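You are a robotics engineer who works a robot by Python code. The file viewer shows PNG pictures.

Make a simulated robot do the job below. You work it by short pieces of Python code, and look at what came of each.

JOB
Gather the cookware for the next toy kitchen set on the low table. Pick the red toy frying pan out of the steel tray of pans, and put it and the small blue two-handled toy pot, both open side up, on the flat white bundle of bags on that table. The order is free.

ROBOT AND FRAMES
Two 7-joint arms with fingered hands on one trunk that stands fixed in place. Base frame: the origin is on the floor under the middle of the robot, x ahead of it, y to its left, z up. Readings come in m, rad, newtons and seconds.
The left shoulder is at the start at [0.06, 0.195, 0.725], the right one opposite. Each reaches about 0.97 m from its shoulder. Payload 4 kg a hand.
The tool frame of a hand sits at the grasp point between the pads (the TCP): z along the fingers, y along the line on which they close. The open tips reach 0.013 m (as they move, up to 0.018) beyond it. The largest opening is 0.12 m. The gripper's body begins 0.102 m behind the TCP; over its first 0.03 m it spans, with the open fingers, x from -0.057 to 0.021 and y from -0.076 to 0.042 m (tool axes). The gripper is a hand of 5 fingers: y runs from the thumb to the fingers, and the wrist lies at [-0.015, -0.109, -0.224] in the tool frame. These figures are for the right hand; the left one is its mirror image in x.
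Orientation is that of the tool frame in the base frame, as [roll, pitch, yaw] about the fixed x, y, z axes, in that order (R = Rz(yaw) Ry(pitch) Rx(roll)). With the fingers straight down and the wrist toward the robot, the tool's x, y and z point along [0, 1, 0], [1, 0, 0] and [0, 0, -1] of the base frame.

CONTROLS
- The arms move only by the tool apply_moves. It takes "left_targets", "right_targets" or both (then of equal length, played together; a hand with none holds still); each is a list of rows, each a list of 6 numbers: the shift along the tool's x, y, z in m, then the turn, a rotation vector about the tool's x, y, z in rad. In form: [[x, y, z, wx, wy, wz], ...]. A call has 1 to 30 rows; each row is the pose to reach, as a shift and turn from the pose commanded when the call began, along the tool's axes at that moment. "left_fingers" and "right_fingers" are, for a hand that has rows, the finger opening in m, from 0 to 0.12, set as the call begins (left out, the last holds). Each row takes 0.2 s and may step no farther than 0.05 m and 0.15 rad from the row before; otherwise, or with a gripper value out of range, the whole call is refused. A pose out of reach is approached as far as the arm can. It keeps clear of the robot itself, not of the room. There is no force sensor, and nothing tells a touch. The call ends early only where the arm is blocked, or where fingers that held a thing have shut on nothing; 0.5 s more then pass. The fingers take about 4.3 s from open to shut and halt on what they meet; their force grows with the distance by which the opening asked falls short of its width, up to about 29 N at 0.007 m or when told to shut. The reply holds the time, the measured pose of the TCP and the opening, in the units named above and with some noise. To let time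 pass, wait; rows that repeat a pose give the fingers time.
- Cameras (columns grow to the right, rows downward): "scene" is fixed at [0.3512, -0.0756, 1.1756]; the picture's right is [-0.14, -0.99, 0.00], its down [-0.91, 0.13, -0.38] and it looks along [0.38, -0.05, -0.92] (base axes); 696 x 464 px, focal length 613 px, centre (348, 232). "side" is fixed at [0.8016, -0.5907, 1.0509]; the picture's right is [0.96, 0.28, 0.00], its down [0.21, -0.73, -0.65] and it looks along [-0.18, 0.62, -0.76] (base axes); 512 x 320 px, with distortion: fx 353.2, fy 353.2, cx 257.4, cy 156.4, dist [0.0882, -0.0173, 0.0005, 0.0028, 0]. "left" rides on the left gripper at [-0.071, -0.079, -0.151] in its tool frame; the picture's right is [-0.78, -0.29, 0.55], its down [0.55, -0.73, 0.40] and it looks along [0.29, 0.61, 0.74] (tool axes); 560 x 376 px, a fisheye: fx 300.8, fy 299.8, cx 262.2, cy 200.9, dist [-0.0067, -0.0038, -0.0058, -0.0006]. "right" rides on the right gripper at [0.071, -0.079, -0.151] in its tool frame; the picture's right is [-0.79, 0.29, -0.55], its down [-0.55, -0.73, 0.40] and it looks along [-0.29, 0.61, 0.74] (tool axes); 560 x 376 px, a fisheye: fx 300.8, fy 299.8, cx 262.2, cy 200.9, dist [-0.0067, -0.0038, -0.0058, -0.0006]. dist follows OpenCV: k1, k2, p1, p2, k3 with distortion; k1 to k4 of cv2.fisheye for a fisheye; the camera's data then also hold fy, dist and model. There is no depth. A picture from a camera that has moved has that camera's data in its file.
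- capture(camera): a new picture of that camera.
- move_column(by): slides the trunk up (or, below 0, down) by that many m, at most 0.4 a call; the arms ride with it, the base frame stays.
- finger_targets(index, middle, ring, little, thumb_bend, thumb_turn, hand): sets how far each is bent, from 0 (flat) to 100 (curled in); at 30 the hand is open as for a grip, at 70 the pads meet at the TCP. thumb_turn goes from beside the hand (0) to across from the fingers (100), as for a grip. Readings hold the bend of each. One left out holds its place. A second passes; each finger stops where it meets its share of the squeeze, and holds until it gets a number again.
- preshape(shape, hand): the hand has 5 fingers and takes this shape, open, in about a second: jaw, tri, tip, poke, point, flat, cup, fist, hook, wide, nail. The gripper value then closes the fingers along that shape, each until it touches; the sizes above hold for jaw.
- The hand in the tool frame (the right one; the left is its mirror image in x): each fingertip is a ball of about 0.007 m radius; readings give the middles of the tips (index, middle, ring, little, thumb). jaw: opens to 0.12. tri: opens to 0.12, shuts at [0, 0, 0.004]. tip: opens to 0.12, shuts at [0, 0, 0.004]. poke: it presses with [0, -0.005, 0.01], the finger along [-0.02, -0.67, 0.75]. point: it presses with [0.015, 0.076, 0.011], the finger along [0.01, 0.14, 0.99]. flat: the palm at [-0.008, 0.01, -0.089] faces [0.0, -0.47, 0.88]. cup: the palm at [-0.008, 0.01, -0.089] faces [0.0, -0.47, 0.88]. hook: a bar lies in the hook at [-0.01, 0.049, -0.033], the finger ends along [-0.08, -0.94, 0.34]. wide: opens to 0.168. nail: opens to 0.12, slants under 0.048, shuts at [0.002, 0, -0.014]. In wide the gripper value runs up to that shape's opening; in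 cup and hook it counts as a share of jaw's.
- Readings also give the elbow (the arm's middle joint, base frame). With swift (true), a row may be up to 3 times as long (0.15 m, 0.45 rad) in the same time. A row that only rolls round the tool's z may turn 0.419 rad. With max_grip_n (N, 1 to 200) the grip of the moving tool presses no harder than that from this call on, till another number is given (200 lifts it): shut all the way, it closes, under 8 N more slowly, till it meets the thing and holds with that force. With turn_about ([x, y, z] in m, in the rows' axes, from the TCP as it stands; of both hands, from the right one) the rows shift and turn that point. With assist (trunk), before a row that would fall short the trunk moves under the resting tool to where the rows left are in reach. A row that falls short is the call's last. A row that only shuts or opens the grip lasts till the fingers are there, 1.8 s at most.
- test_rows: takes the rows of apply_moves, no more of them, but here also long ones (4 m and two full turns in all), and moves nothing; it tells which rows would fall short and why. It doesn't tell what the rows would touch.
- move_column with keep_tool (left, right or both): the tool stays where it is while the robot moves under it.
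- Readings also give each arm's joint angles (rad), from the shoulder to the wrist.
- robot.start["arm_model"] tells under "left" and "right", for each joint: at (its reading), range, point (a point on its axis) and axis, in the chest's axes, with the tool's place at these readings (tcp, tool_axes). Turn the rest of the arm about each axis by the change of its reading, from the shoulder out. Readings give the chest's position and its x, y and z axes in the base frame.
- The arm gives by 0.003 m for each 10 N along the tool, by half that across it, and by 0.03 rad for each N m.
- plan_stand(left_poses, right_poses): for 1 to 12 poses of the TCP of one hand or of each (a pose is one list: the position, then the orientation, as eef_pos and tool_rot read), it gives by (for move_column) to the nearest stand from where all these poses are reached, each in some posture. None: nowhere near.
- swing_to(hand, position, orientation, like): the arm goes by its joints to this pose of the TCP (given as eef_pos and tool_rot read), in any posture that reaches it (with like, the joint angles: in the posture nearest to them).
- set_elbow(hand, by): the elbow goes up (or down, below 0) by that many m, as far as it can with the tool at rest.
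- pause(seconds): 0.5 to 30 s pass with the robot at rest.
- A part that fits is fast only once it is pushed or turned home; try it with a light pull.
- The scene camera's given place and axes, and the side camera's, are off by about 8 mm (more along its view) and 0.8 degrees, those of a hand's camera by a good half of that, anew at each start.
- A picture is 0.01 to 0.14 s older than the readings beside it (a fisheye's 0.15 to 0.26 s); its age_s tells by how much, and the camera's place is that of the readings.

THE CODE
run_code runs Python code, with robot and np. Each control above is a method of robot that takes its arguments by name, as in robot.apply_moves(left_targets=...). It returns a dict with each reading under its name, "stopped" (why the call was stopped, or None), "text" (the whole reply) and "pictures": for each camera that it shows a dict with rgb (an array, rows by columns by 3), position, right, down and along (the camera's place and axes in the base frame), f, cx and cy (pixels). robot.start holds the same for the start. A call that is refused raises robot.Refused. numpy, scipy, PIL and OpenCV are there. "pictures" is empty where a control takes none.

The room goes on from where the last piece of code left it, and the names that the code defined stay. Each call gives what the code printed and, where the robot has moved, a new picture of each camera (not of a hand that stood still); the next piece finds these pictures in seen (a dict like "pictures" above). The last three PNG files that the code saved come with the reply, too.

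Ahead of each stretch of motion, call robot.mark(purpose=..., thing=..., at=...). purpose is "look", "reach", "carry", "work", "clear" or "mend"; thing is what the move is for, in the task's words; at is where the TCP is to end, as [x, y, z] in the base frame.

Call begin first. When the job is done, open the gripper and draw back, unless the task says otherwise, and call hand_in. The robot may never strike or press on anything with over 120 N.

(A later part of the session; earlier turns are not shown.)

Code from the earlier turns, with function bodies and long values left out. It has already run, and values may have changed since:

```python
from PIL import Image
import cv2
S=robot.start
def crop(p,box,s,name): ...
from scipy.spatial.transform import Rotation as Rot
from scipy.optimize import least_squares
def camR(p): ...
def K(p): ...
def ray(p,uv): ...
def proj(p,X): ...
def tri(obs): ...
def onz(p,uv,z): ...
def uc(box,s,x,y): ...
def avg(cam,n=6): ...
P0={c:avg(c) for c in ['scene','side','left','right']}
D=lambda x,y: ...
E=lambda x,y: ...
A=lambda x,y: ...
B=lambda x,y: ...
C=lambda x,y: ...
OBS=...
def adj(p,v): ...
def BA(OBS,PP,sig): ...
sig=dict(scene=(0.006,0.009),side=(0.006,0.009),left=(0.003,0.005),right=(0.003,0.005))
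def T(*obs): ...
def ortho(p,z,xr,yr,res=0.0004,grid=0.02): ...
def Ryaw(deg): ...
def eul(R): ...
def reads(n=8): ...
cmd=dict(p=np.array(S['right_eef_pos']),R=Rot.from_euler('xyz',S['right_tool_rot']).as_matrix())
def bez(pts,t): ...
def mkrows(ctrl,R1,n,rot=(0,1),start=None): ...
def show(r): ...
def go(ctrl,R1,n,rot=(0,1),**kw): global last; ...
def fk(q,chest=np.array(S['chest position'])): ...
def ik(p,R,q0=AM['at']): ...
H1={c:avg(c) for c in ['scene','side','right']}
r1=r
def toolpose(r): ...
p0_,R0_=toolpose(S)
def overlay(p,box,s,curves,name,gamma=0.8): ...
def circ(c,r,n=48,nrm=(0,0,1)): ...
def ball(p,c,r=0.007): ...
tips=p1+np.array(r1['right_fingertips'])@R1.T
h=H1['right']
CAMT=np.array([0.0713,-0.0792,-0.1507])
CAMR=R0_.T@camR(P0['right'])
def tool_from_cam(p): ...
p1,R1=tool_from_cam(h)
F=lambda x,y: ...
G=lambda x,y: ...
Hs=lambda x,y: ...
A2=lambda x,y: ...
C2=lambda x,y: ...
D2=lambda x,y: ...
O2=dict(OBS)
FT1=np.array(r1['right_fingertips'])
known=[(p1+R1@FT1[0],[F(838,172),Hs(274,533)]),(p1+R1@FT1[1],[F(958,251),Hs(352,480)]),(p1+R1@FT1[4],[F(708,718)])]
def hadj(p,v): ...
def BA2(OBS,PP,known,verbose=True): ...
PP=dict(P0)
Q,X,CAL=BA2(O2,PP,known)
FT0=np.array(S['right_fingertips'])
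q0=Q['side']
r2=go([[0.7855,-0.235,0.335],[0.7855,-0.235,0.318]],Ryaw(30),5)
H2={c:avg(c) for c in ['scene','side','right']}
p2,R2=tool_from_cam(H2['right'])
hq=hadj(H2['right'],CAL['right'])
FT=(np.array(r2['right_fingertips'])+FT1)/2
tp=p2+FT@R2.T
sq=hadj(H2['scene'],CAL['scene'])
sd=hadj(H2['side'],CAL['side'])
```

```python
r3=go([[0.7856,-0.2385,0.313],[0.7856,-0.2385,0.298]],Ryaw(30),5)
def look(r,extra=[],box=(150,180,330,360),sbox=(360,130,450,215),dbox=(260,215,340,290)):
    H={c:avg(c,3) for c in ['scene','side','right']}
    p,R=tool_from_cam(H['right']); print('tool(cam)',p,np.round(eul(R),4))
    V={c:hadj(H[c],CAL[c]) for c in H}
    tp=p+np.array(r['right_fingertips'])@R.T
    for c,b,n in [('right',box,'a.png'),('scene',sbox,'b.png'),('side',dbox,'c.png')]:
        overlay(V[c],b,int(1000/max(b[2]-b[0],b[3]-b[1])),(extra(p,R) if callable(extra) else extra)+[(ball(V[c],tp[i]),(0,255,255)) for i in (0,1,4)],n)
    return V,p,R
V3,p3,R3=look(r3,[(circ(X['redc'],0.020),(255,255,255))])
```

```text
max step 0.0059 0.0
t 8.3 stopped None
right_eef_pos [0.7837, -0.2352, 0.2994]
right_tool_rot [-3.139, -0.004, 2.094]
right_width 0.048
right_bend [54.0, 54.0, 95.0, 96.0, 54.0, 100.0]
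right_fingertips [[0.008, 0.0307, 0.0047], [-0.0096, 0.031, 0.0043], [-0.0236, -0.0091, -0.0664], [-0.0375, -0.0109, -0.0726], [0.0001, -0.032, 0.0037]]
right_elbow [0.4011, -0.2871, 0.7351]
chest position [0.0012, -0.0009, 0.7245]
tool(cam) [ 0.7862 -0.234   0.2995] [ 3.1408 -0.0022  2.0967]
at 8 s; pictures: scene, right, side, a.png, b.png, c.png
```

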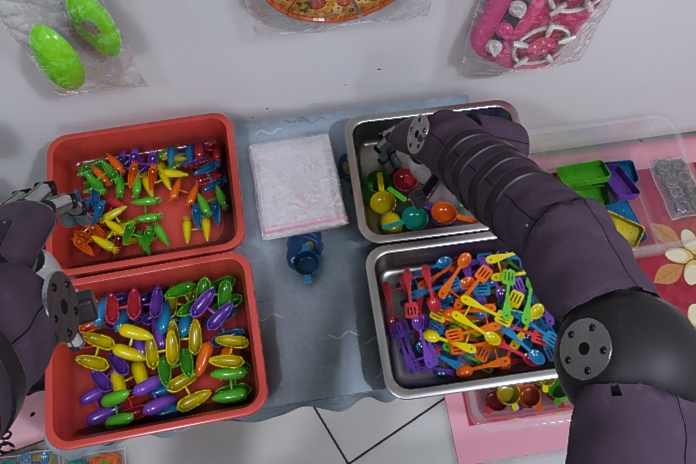

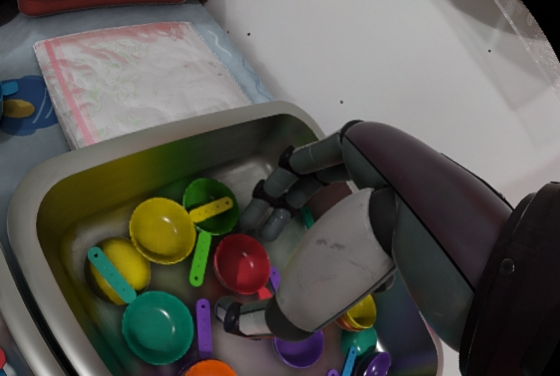

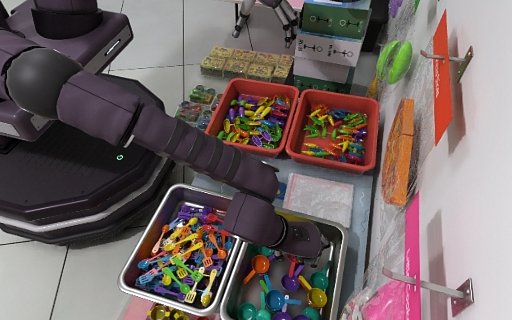

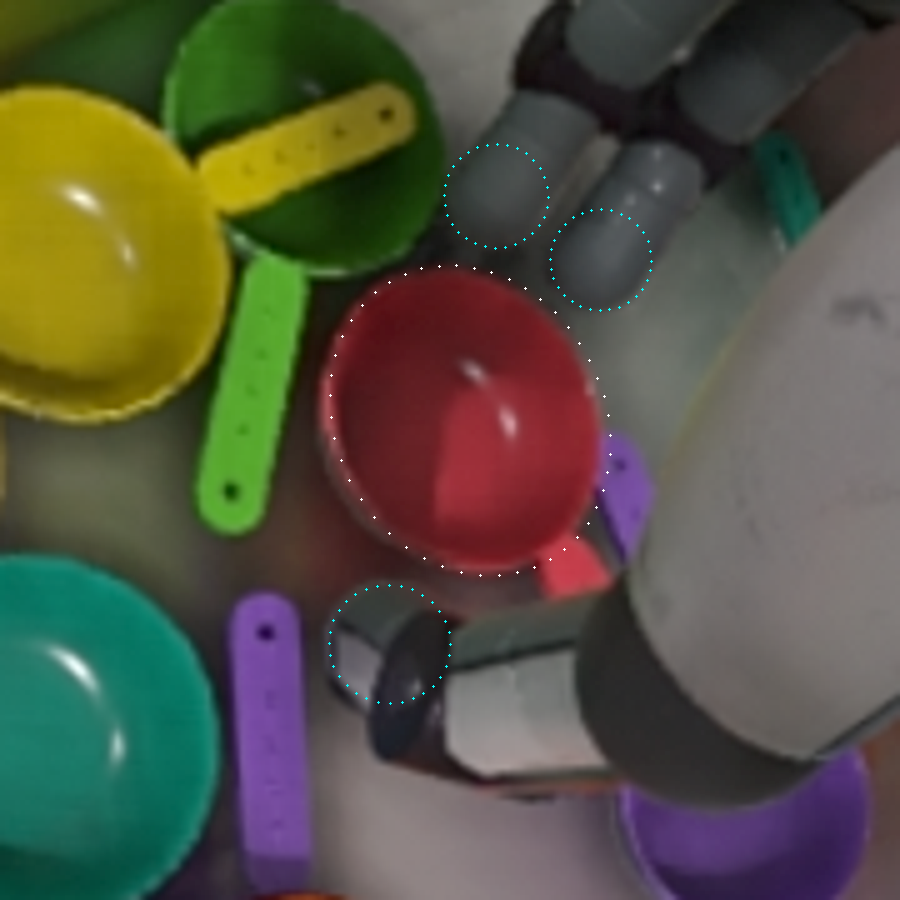

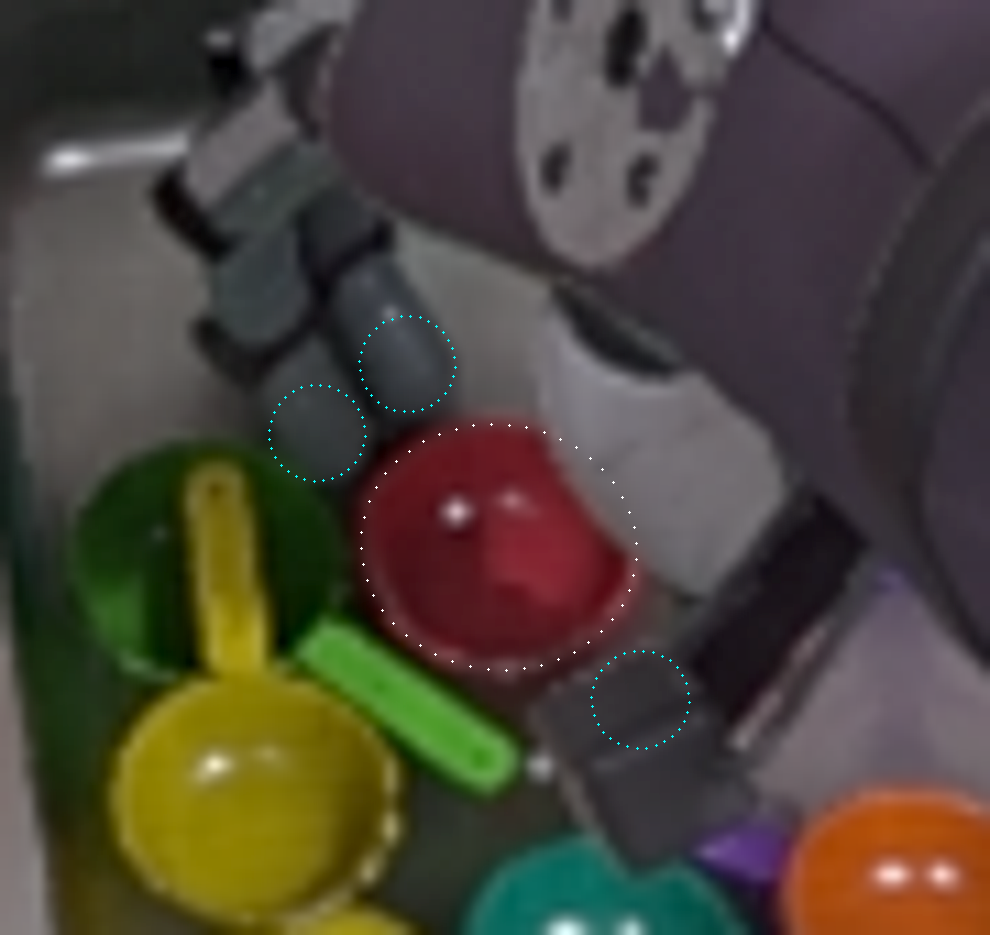

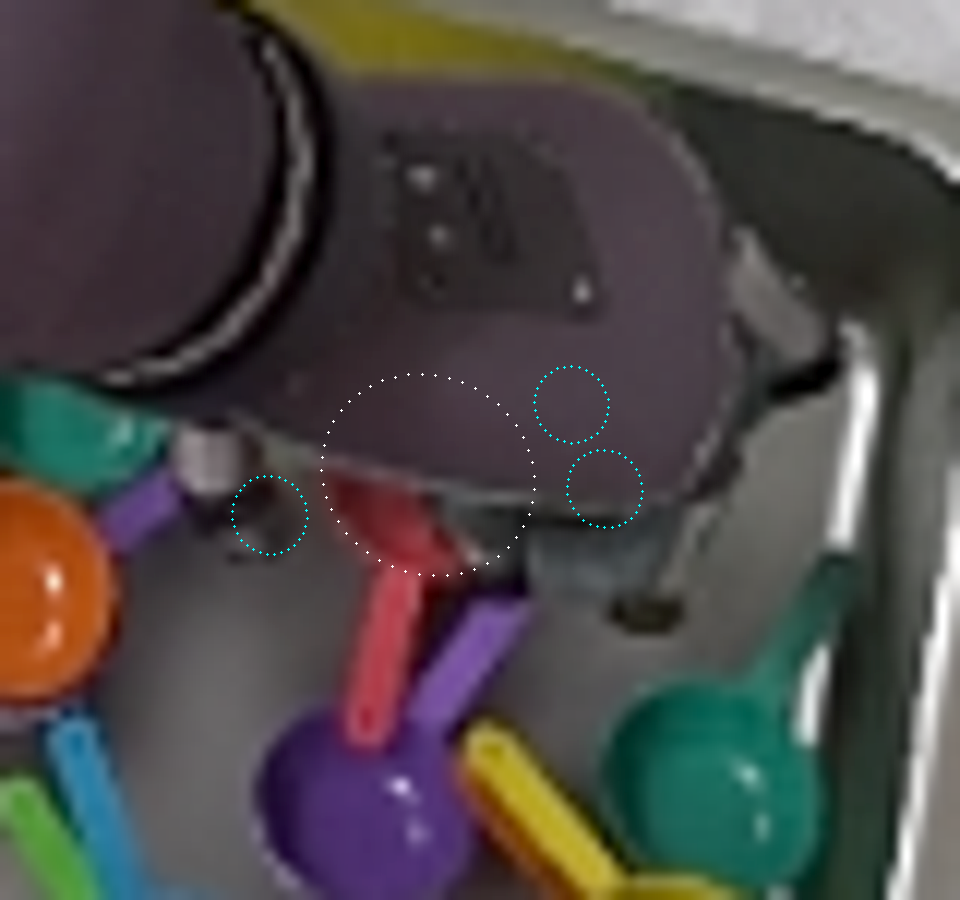

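```python
for n,a,b in [('rim',(463,421),(497,544)),('idx',(498,195),(318,432)),('mid',(601,259),(407,366))]:
    print(n,tri([(V3['right'],uc((150,180),5,*a)),(V3['scene'],uc((360,130),11,*b))]))
r4=robot.apply_moves(right_targets=[[0,0,0.001,0,0,0]]*3,right_fingers=0.0,max_grip_n=5); cmd['p']=cmd['p']+np.array([0,0,-0.001]); show(r4); print(r4['text'])
V4,p4,R4=look(r4,[(circ(X['redc'],0.020),(255,255,255))])
```

```text
rim (array([ 0.7899, -0.235 ,  0.2877]), [array([1. , 0.4]), array([-0.3,  0.3])])
idx (array([ 0.8084, -0.2117,  0.2957]), [array([-0., -0.]), array([ 0., -0.])])
mid (array([ 0.8168, -0.2265,  0.2965]), [array([-0.1, -0.1]), array([ 0., -0.])])
t 9.5 stopped None
right_eef_pos [0.7839, -0.2354, 0.2989]
right_tool_rot [-3.141, -0.004, 2.094]
right_width 0.0319
right_bend [60.0, 60.0, 97.0, 98.0, 59.0, 100.0]
right_fingertips [[0.0095, 0.0225, 0.0046], [-0.0091, 0.0228, 0.0044], [-0.0235, -0.0099, -0.0693], [-0.0369, -0.0103, -0.0757], [0.0001, -0.0249, 0.0042]]
right_elbow [0.4031, -0.2881, 0.7339]
chest position [0.0012, -0.0009, 0.7245]
t: 9.5
left_eef_pos: [0.5884, 0.1688, 0.5767]
left_tool_rot: [-3.14, -0.002, 1.572]
left_width: 0.1197
left_shape: jaw
left_bend: [30.0, 30.0, 30.0, 30.0, 30.0, 97.0]
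left_fingertips: [[-0.0063, 0.0665, 0.0045], [0.0109, 0.0664, 0.0051], [0.0277, 0.0681, 0.0], [0.043, 0.0687, -0.0181], [0.0007, -0.0668, 0.002]]
left_joint angles: [-0.977, 0.637, -0.913, 2.044, 0.236, 0.099, -0.026]
left_elbow: [0.2137, 0.1241, 1.0395]
right_eef_pos: [0.7839, -0.2354, 0.2989]
right_tool_rot: [-3.141, -0.004, 2.094]
right_width: 0.0319
right_shape: tri
right_bend: [60.0, 60.0, 97.0, 98.0, 59.0, 100.0]
right_fingertips: [[0.0095, 0.0225, 0.0046], [-0.0091, 0.0228, 0.0044], [-0.0235, -0.0099, -0.0693], [-0.0369, -0.0103, -0.0757], [0.0001, -0.0249, 0.0042]]
right_joint angles: [0.262, 1.351, 0.22, 0.902, -0.183, 0.367, -0.74]
right_elbow: [0.4031, -0.2881, 0.7339]
right joints allow a turn about the tool's z of: [1.745, -0.349]
trunk travel left (down, up): [-0.147, 0.443]
chest position: [0.0012, -0.0009, 0.7245]
chest axes: [[1.0, 0.0, -0.0026], [0.0, 1.0, 0.0005], [0.0026, -0.0005, 1.0]]
tool(cam) [ 0.7856 -0.2355  0.2991] [ 3.1414 -0.0019  2.0965]
at 10 s; pictures: scene, right, side, a.png, b.png, c.png
```

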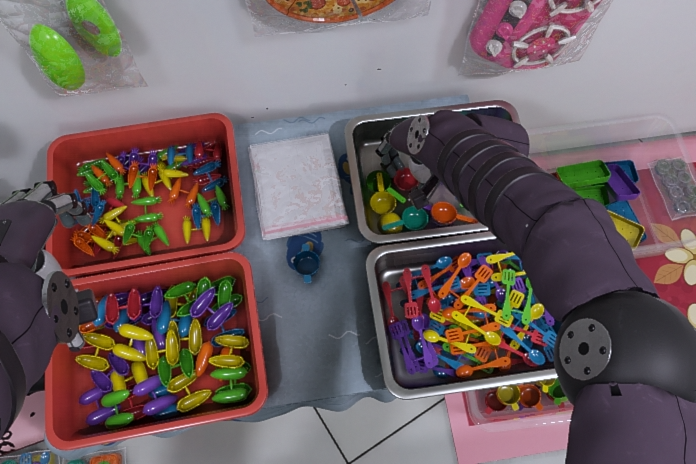

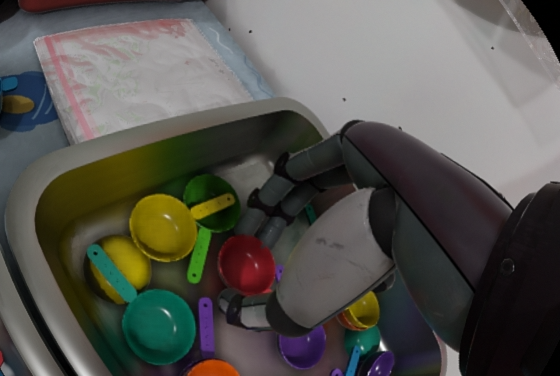

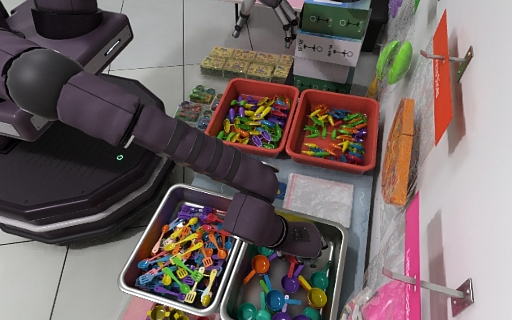

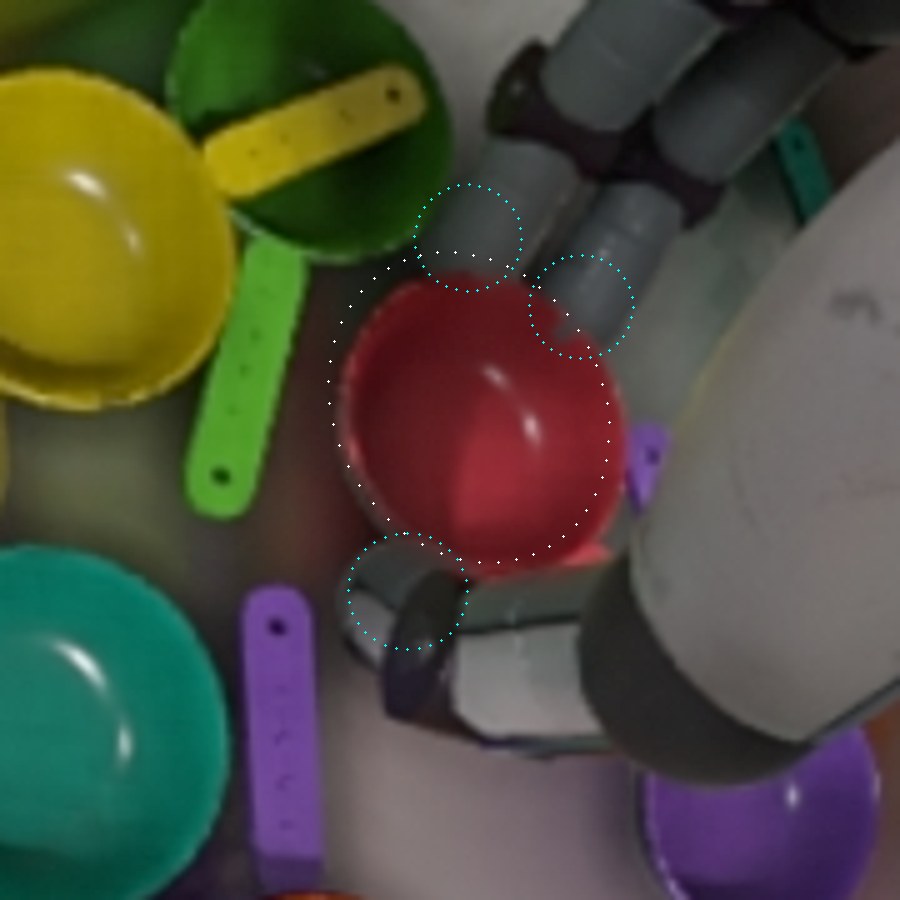

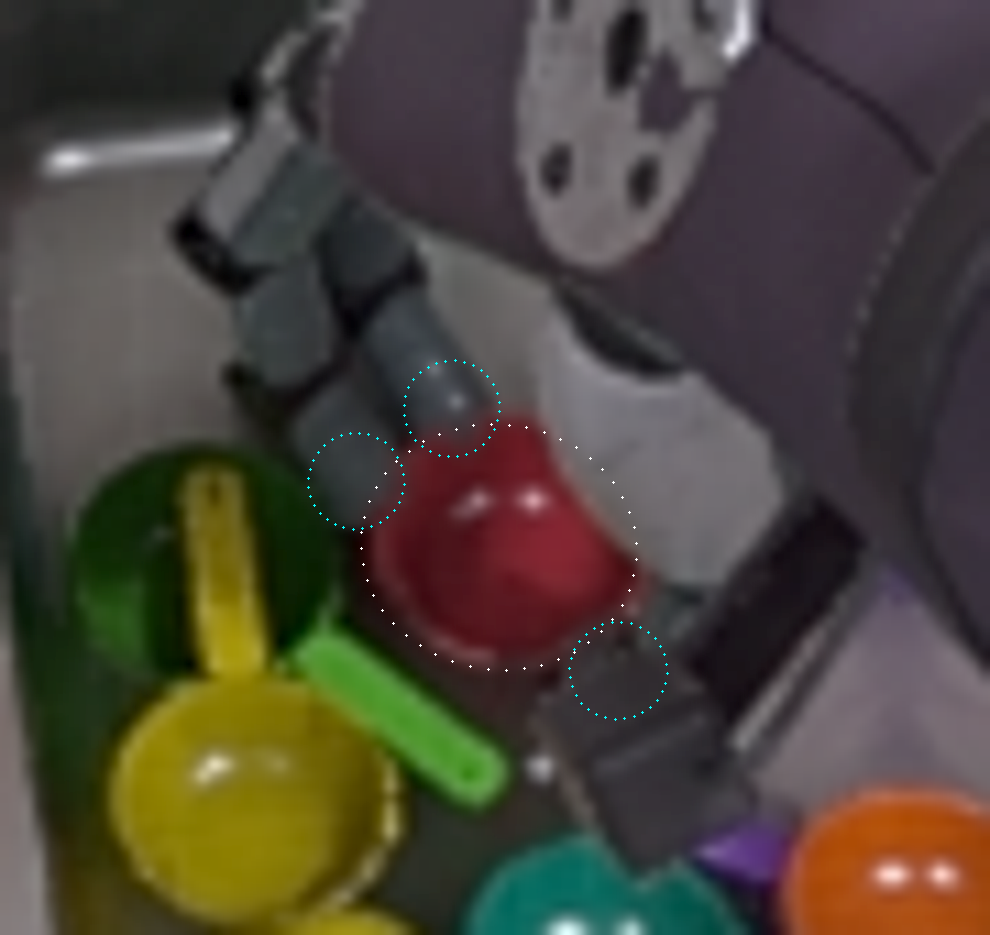

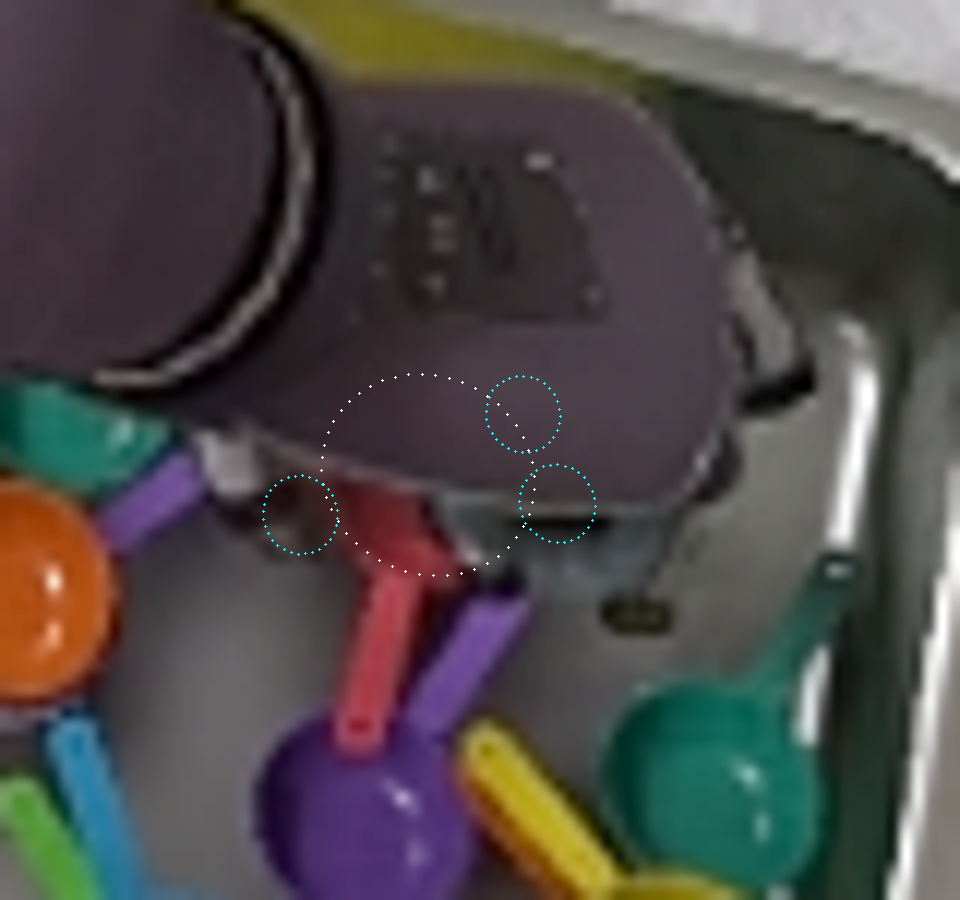

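```python
robot.mark(purpose='carry',thing='red toy frying pan',at=[0.823,-0.052,0.304])
r5=go([[0.7856,-0.2385,0.345],[0.787,-0.232,0.375]],Ryaw(30),8)
pc_t=np.array([0,0,0.003])
V5,p5,R5=look(r5,lambda p,R:[(circ(p+R@pc_t,0.020),(255,255,255))],sbox=(360,110,460,215),dbox=(260,205,340,290))
```

```text
max step 0.0137 0.0
t 11.6 stopped None
right_eef_pos [0.7845, -0.2307, 0.3759]
right_tool_rot [-3.141, -0.002, 2.094]
right_width 0.0311
right_bend [60.0, 60.0, 100.0, 100.0, 59.0, 100.0]
right_fingertips [[0.0095, 0.0225, 0.0046], [-0.0093, 0.022, 0.0051], [-0.0246, -0.0081, -0.0759], [-0.0374, -0.0084, -0.0824], [0.0001, -0.0249, 0.0042]]
right_elbow [0.3949, -0.2893, 0.8004]
chest position [0.0012, -0.0008, 0.7245]
tool(cam) [ 0.785  -0.2305  0.3766] [ 3.1411 -0.0009  2.0956]
at 12 s; pictures: scene, right, side, a.png, b.png, c.png
```

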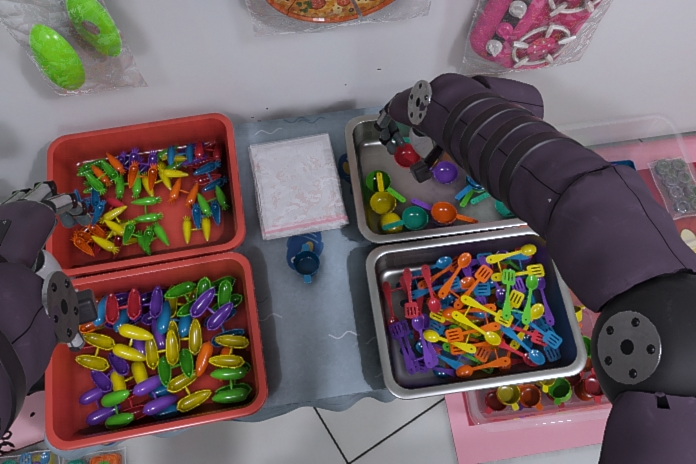

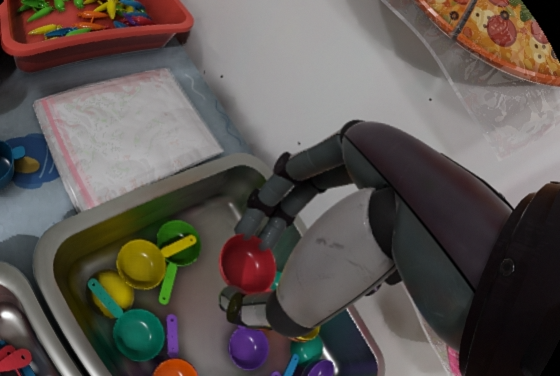

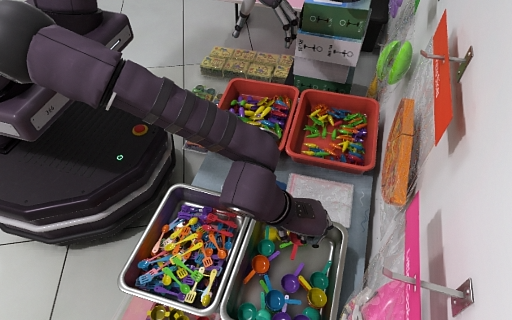

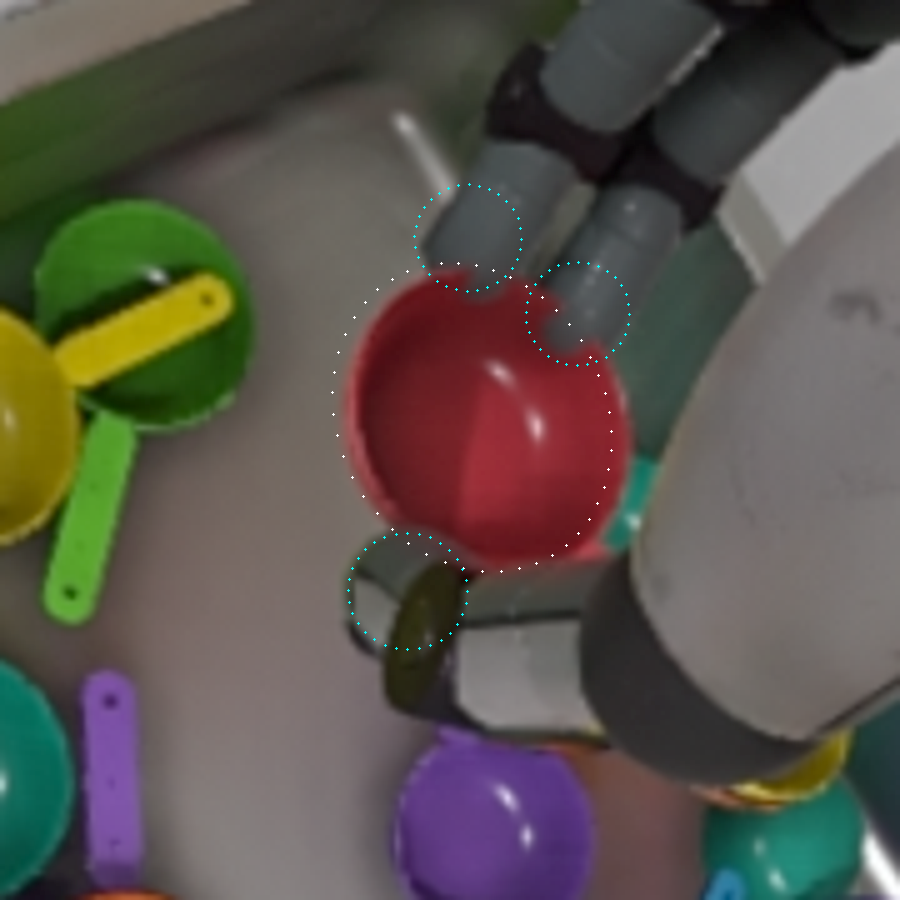

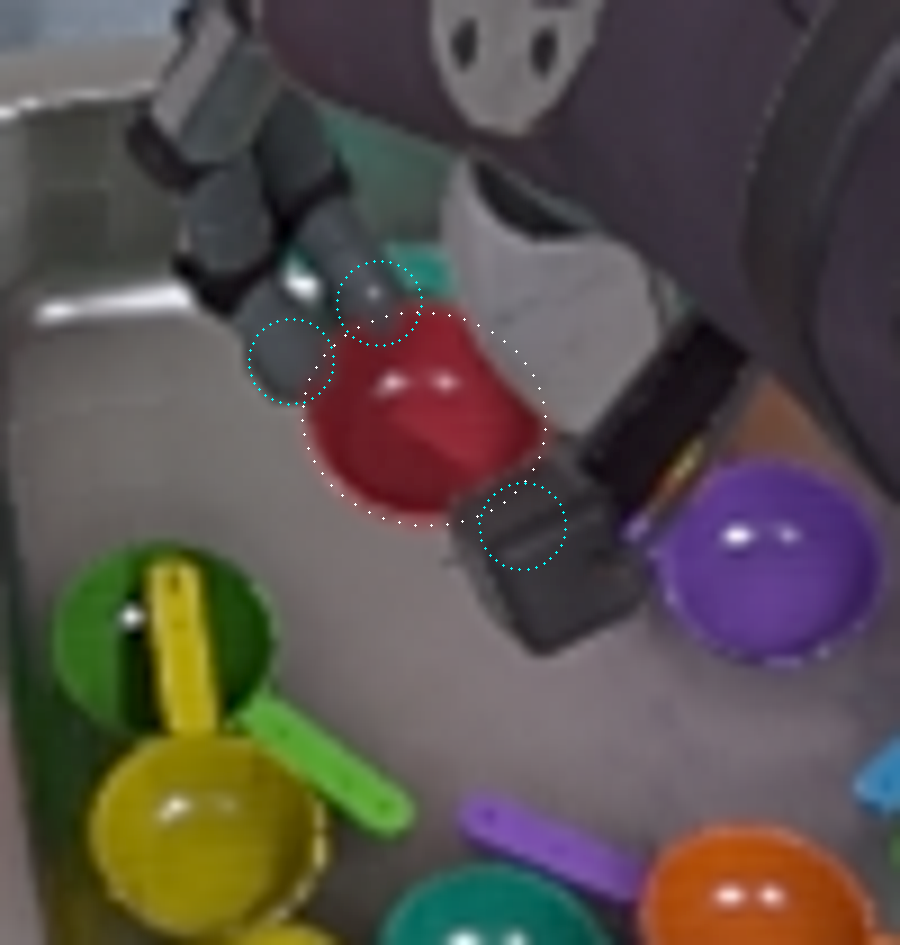

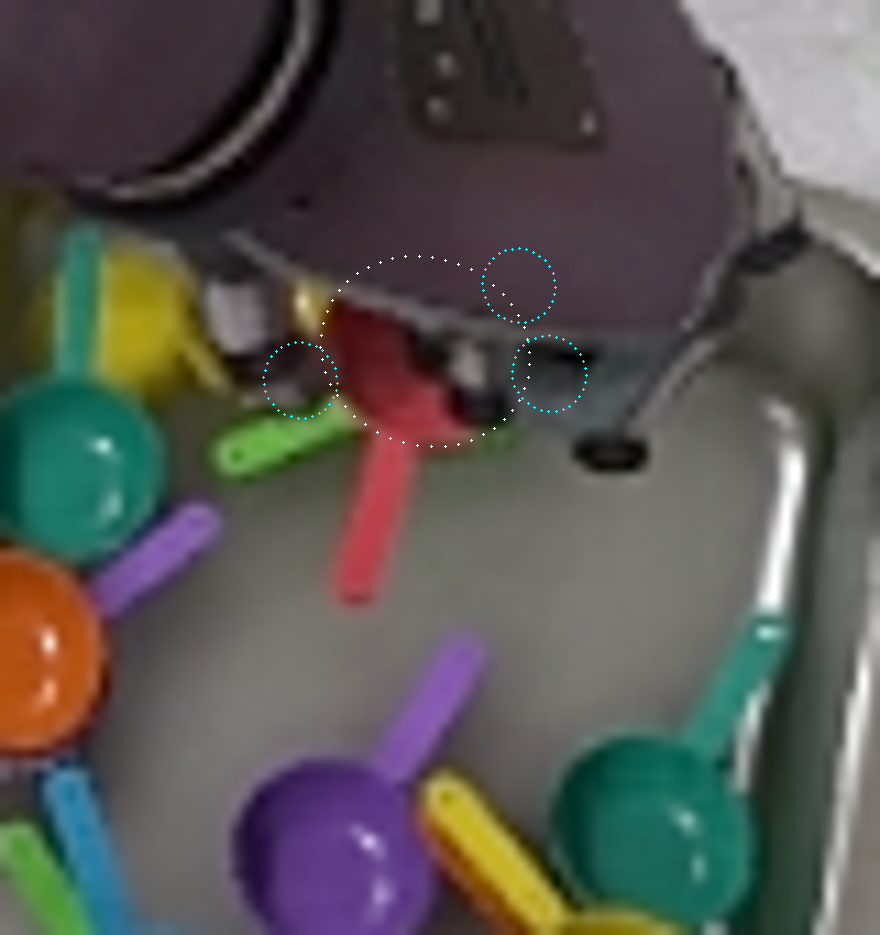

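```python
from scipy.ndimage import gaussian_filter
def patch(p,z,xr,yr,res=0.001):
    xs=np.arange(xr[1],xr[0],-res); ys=np.arange(yr[1],yr[0],-res); YY,XX=np.meshgrid(ys,xs)
    uv=proj(p,np.c_[XX.ravel(),YY.ravel(),np.full(XX.size,z)]).astype(np.float32)
    return cv2.remap(p['rgb'].astype(np.float32),uv[:,0].reshape(XX.shape),uv[:,1].reshape(XX.shape),cv2.INTER_CUBIC)
def sweep(a,b,xr,yr,mode,zs=np.arange(0.265,0.31,0.0005)):
    sc=[]
    for z in zs:
        f=[]
        for p in (a,b):
            I=patch(p,z,xr,yr); g=(I[...,0]-I[...,1])/(I.sum(2)+1) if mode=='c' else np.log(I.mean(2)+5)
            g=gaussian_filter(g,1)-gaussian_filter(g,5); g-=g.mean(); f.append(g/np.linalg.norm(g))
        sc.append((f[0]*f[1]).sum())
    i=np.argmax(sc); return round(float(zs[i]),4),round(float(sc[i]),2)
prs={'r1-left':(Q['r1'],Q['left']),'r1-scene':(Q['r1'],Q['scene']),'side-left':(Q['side'],Q['left']),'side-scene':(Q['side'],Q['scene']),'r0-side':(Q['right'],Q['side']),'r3-scene':(V3['right'],Q['scene'])}
for n,xr,yr,m in [('stripe',(0.728,0.755),(-0.09,-0.005),'c'),('squig',(0.903,0.928),(-0.06,0.0),'g'),('whale',(0.703,0.719),(-0.10,-0.025),'g'),('squig2',(0.53,0.59),(-0.11,-0.04),'g'),('mid',(0.76,0.86),(-0.09,-0.02),'g')]:
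    print(n,{k:sweep(a,b,xr,yr,m) for k,(a,b) in prs.items()})
Image.fromarray(np.hstack([ortho(Q[c],0.282,(0.52,0.95),(-0.15,0.03),res=0.0005) for c in ['scene','side','left','r1']])).save('a.png')
```

```text
stripe {'r1-left': (0.287, 0.88), 'r1-scene': (0.283, 0.93), 'side-left': (0.2865, 0.95), 'side-scene': (0.2855, 0.92), 'r0-side': (0.287, 0.96), 'r3-scene': (0.2785, 0.87)}
squig {'r1-left': (0.265, 0.79), 'r1-scene': (0.281, 0.9), 'side-left': (0.282, 0.76), 'side-scene': (0.281, 0.86), 'r0-side': (0.282, 0.82), 'r3-scene': (0.277, 0.79)}
whale {'r1-left': (0.2805, 0.77), 'r1-scene': (0.28, 0.92), 'side-left': (0.28, 0.89), 'side-scene': (0.28, 0.89), 'r0-side': (0.2805, 0.84), 'r3-scene': (0.277, 0.9)}
code15:13: RuntimeWarning: invalid value encountered in divide
  g=gaussian_filter(g,1)-gaussian_filter(g,5); g-=g.mean(); f.append(g/np.linalg.norm(g))
code15:12: RuntimeWarning: invalid value encountered in log
  I=patch(p,z,xr,yr); g=(I[...,0]-I[...,1])/(I.sum(2)+1) if mode=='c' else np.log(I.mean(2)+5)
squig2 {'r1-left': (0.265, nan), 'r1-scene': (0.265, nan), 'side-left': (0.279, 0.8), 'side-scene': (0.2785, 0.79), 'r0-side': (0.265, nan), 'r3-scene': (0.265, nan)}
mid {'r1-left': (0.3055, 0.07), 'r1-scene': (0.299, 0.09), 'side-left': (0.282, 0.12), 'side-scene': (0.296, 0.09), 'r0-side': (0.279, 0.18), 'r3-scene': (0.283, 0.1)}
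at 12 s; pictures: a.png
```

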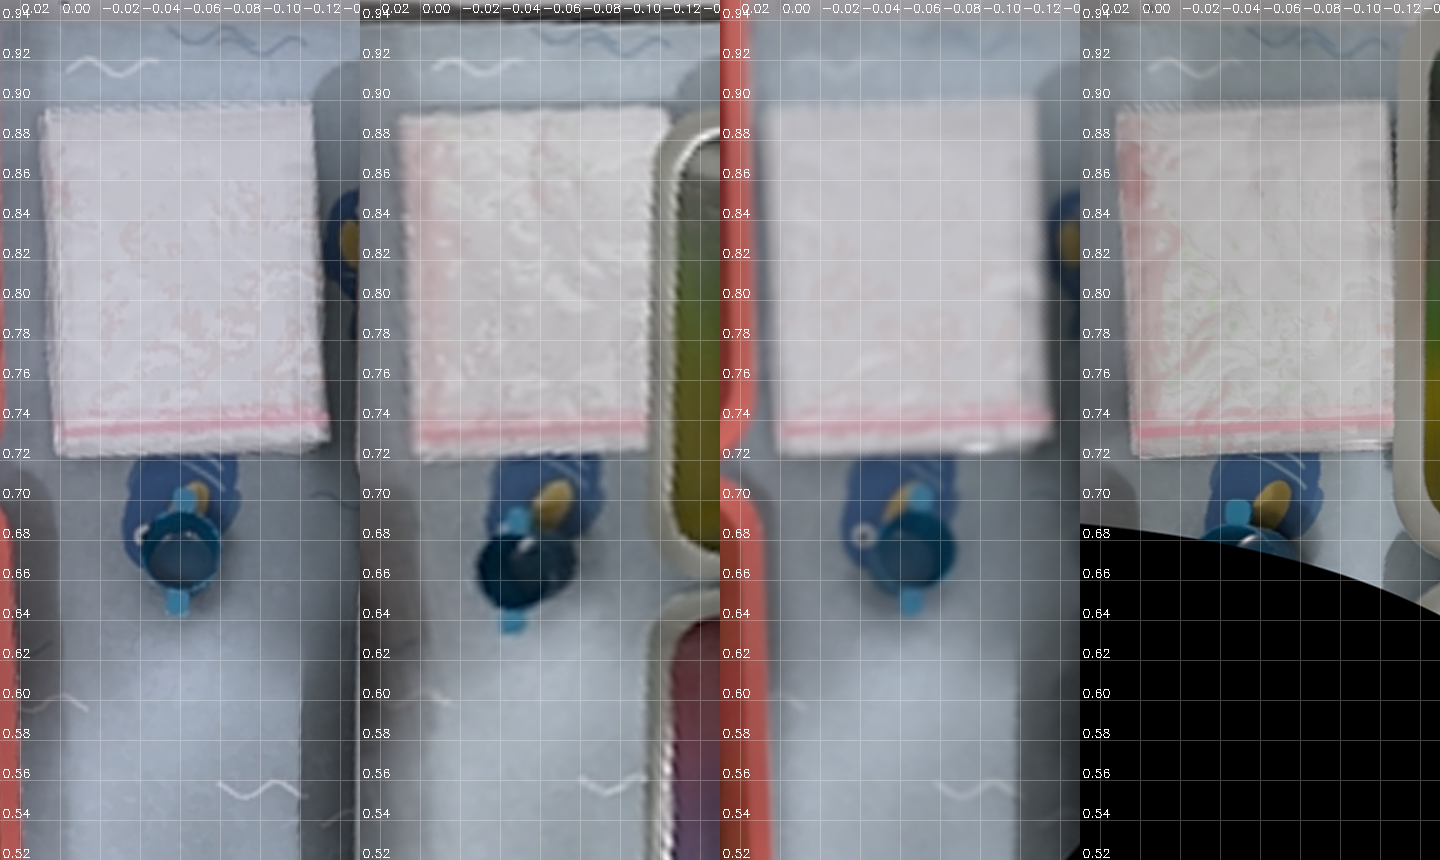

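```python
ctrl=[[0.797,-0.16,0.40],[0.823,-0.052,0.41],[0.823,-0.052,0.335],[0.823,-0.052,0.303]]
rows,W=mkrows(ctrl,Ryaw(18),14,rot=(0,0.7)); print(W); tr=robot.test_rows(right_targets=rows)['text']; print(tr)
if tr.startswith('every row'):
    r6=go(ctrl,Ryaw(18),14,rot=(0,0.7))
    V6,p6,R6=look(r6,lambda p,R:[(circ(p+R@pc_t,0.020),(255,255,255))],sbox=(245,125,355,235),dbox=(275,160,365,240))
```

```text
max step 0.0268 0.029
[[ 0.7882 -0.2235  0.3778]
 [ 0.7906 -0.2087  0.3821]
 [ 0.7942 -0.1883  0.3867]
 [ 0.7988 -0.1637  0.3901]
 [ 0.8041 -0.1374  0.3909]
 [ 0.8095 -0.1121  0.3876]
 [ 0.8143 -0.0902  0.3799]
 [ 0.818  -0.0735  0.3681]
 [ 0.8206 -0.0623  0.3537]
 [ 0.8221 -0.056   0.3387]
 [ 0.8227 -0.0531  0.325 ]
 [ 0.823  -0.0522  0.3142]
 [ 0.823  -0.052   0.3069]
 [ 0.823  -0.052   0.303 ]]
every row is in reach
right fingertips at the last pose, as now bent (base frame): [[0.839, -0.035, 0.299], [0.845, -0.052, 0.299], [0.821, -0.076, 0.38], [0.825, -0.088, 0.386], [0.797, -0.058, 0.3]]
max step 0.0268 0.029
t 14.2 stopped stopped in row 12 (right hand): the held thing left the tool; the commanded pose is now the measured one
right_eef_pos [0.8201, -0.0505, 0.3186]
right_tool_rot [3.14, 0.0, 1.882]
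right_width 0.0081
right_bend [67.0, 68.0, 95.0, 96.0, 67.0, 100.0]
right_fingertips [[0.0086, 0.011, 0.0051], [-0.0085, 0.0109, 0.005], [-0.0241, -0.0096, -0.0655], [-0.0374, -0.0112, -0.073], [-0.001, -0.0125, 0.0039]]
right_elbow [0.4077, -0.1214, 0.7274]
chest position [0.0013, -0.0004, 0.7245]
tool(cam) [ 0.8215 -0.0504  0.3182] [3.1377 0.0017 1.8824]
at 15 s; pictures: scene, right, side, a.png, b.png, c.png
```

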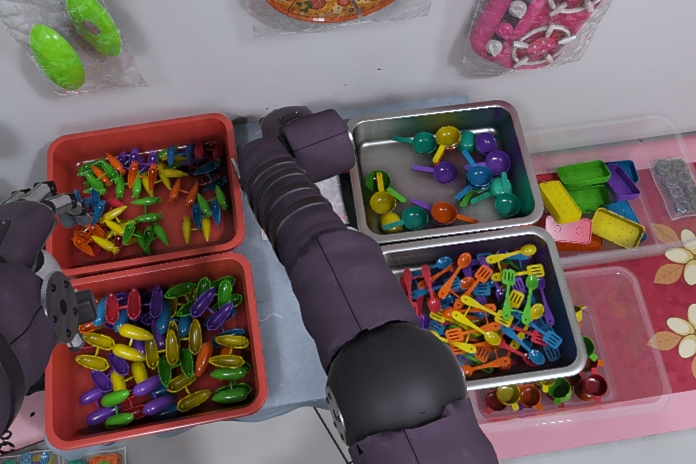

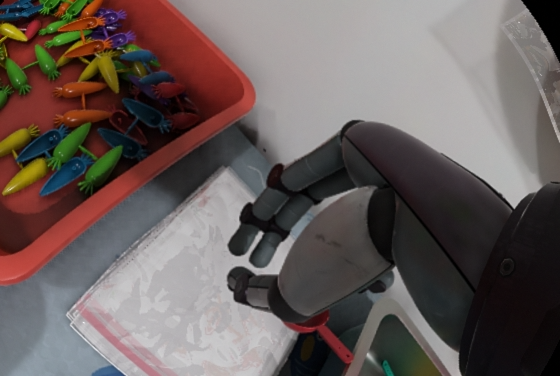

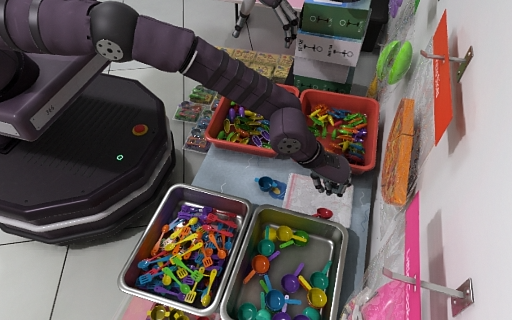

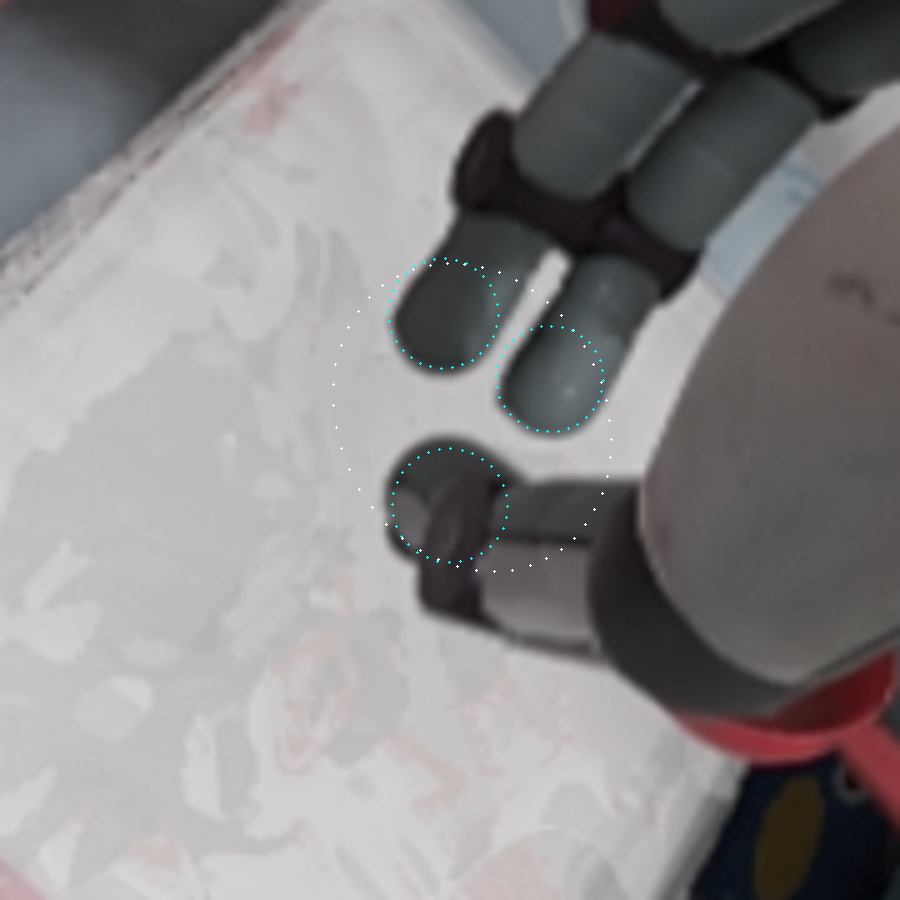

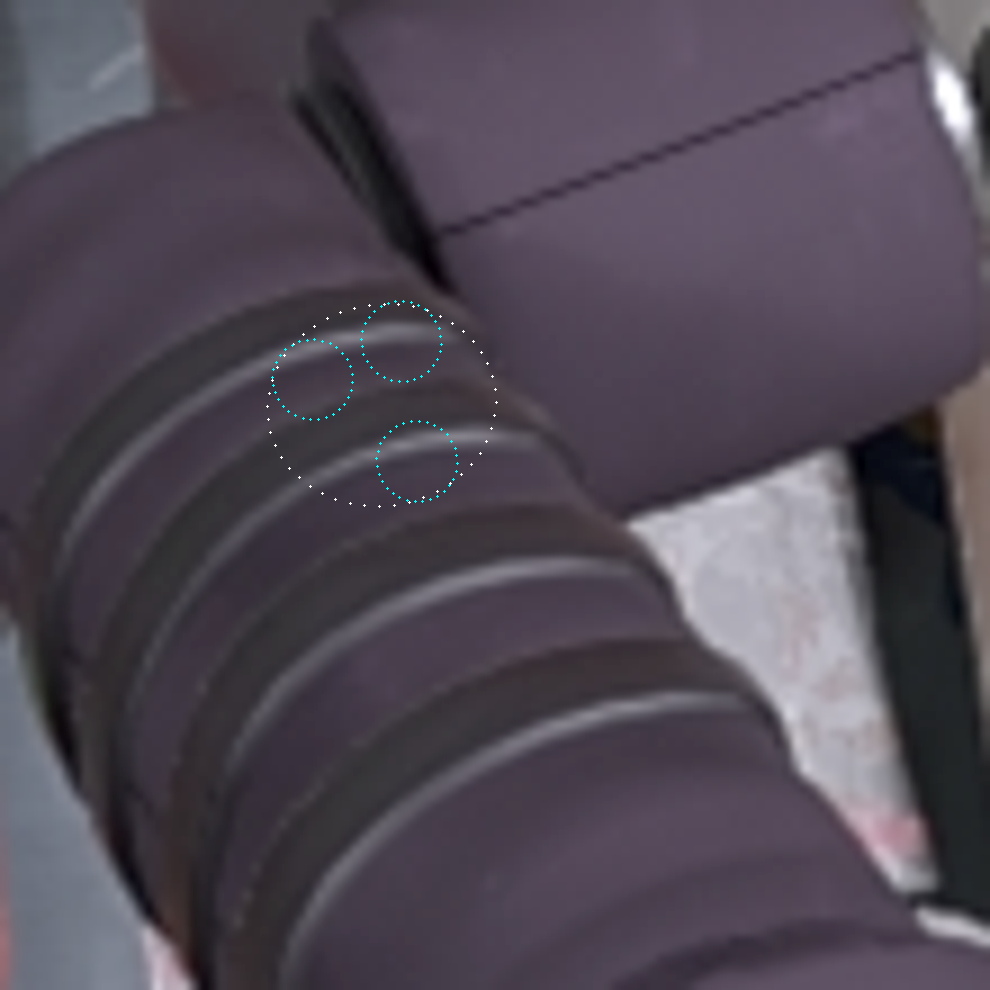

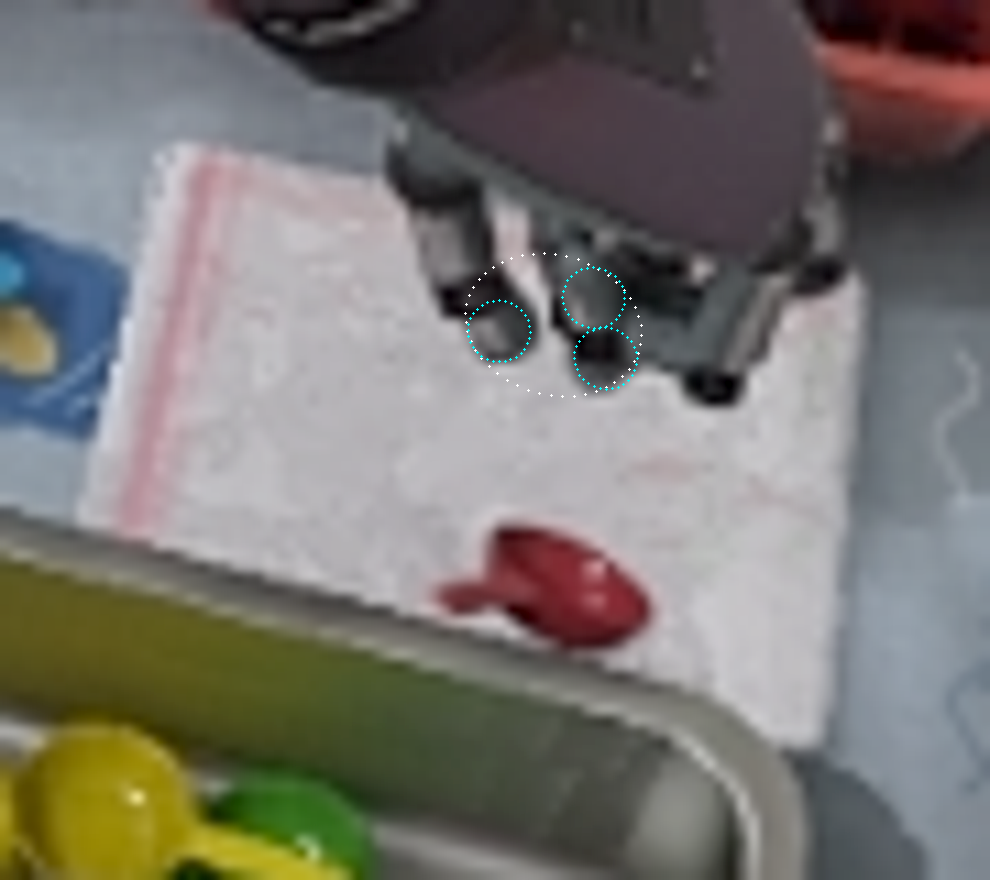

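```python
H={c:avg(c,4) for c in ['scene','side','right','left']}
V7={c:hadj(H[c],CAL[c]) for c in H}
p7,R7=tool_from_cam(H['right']); print(p7,eul(R7))
crop(V7['right'],(250,270,410,376),7,'a.png')
crop(V7['side'],(300,190,350,235),20,'b.png')
crop(V7['left'],(400,55,490,145),11,'c.png')
```

```text
[ 0.8215 -0.0504  0.3183] [np.float64(3.137465944409325), np.float64(0.0017459797243861708), np.float64(1.8824162085688312)]
at 15 s; pictures: a.png, b.png, c.png
```

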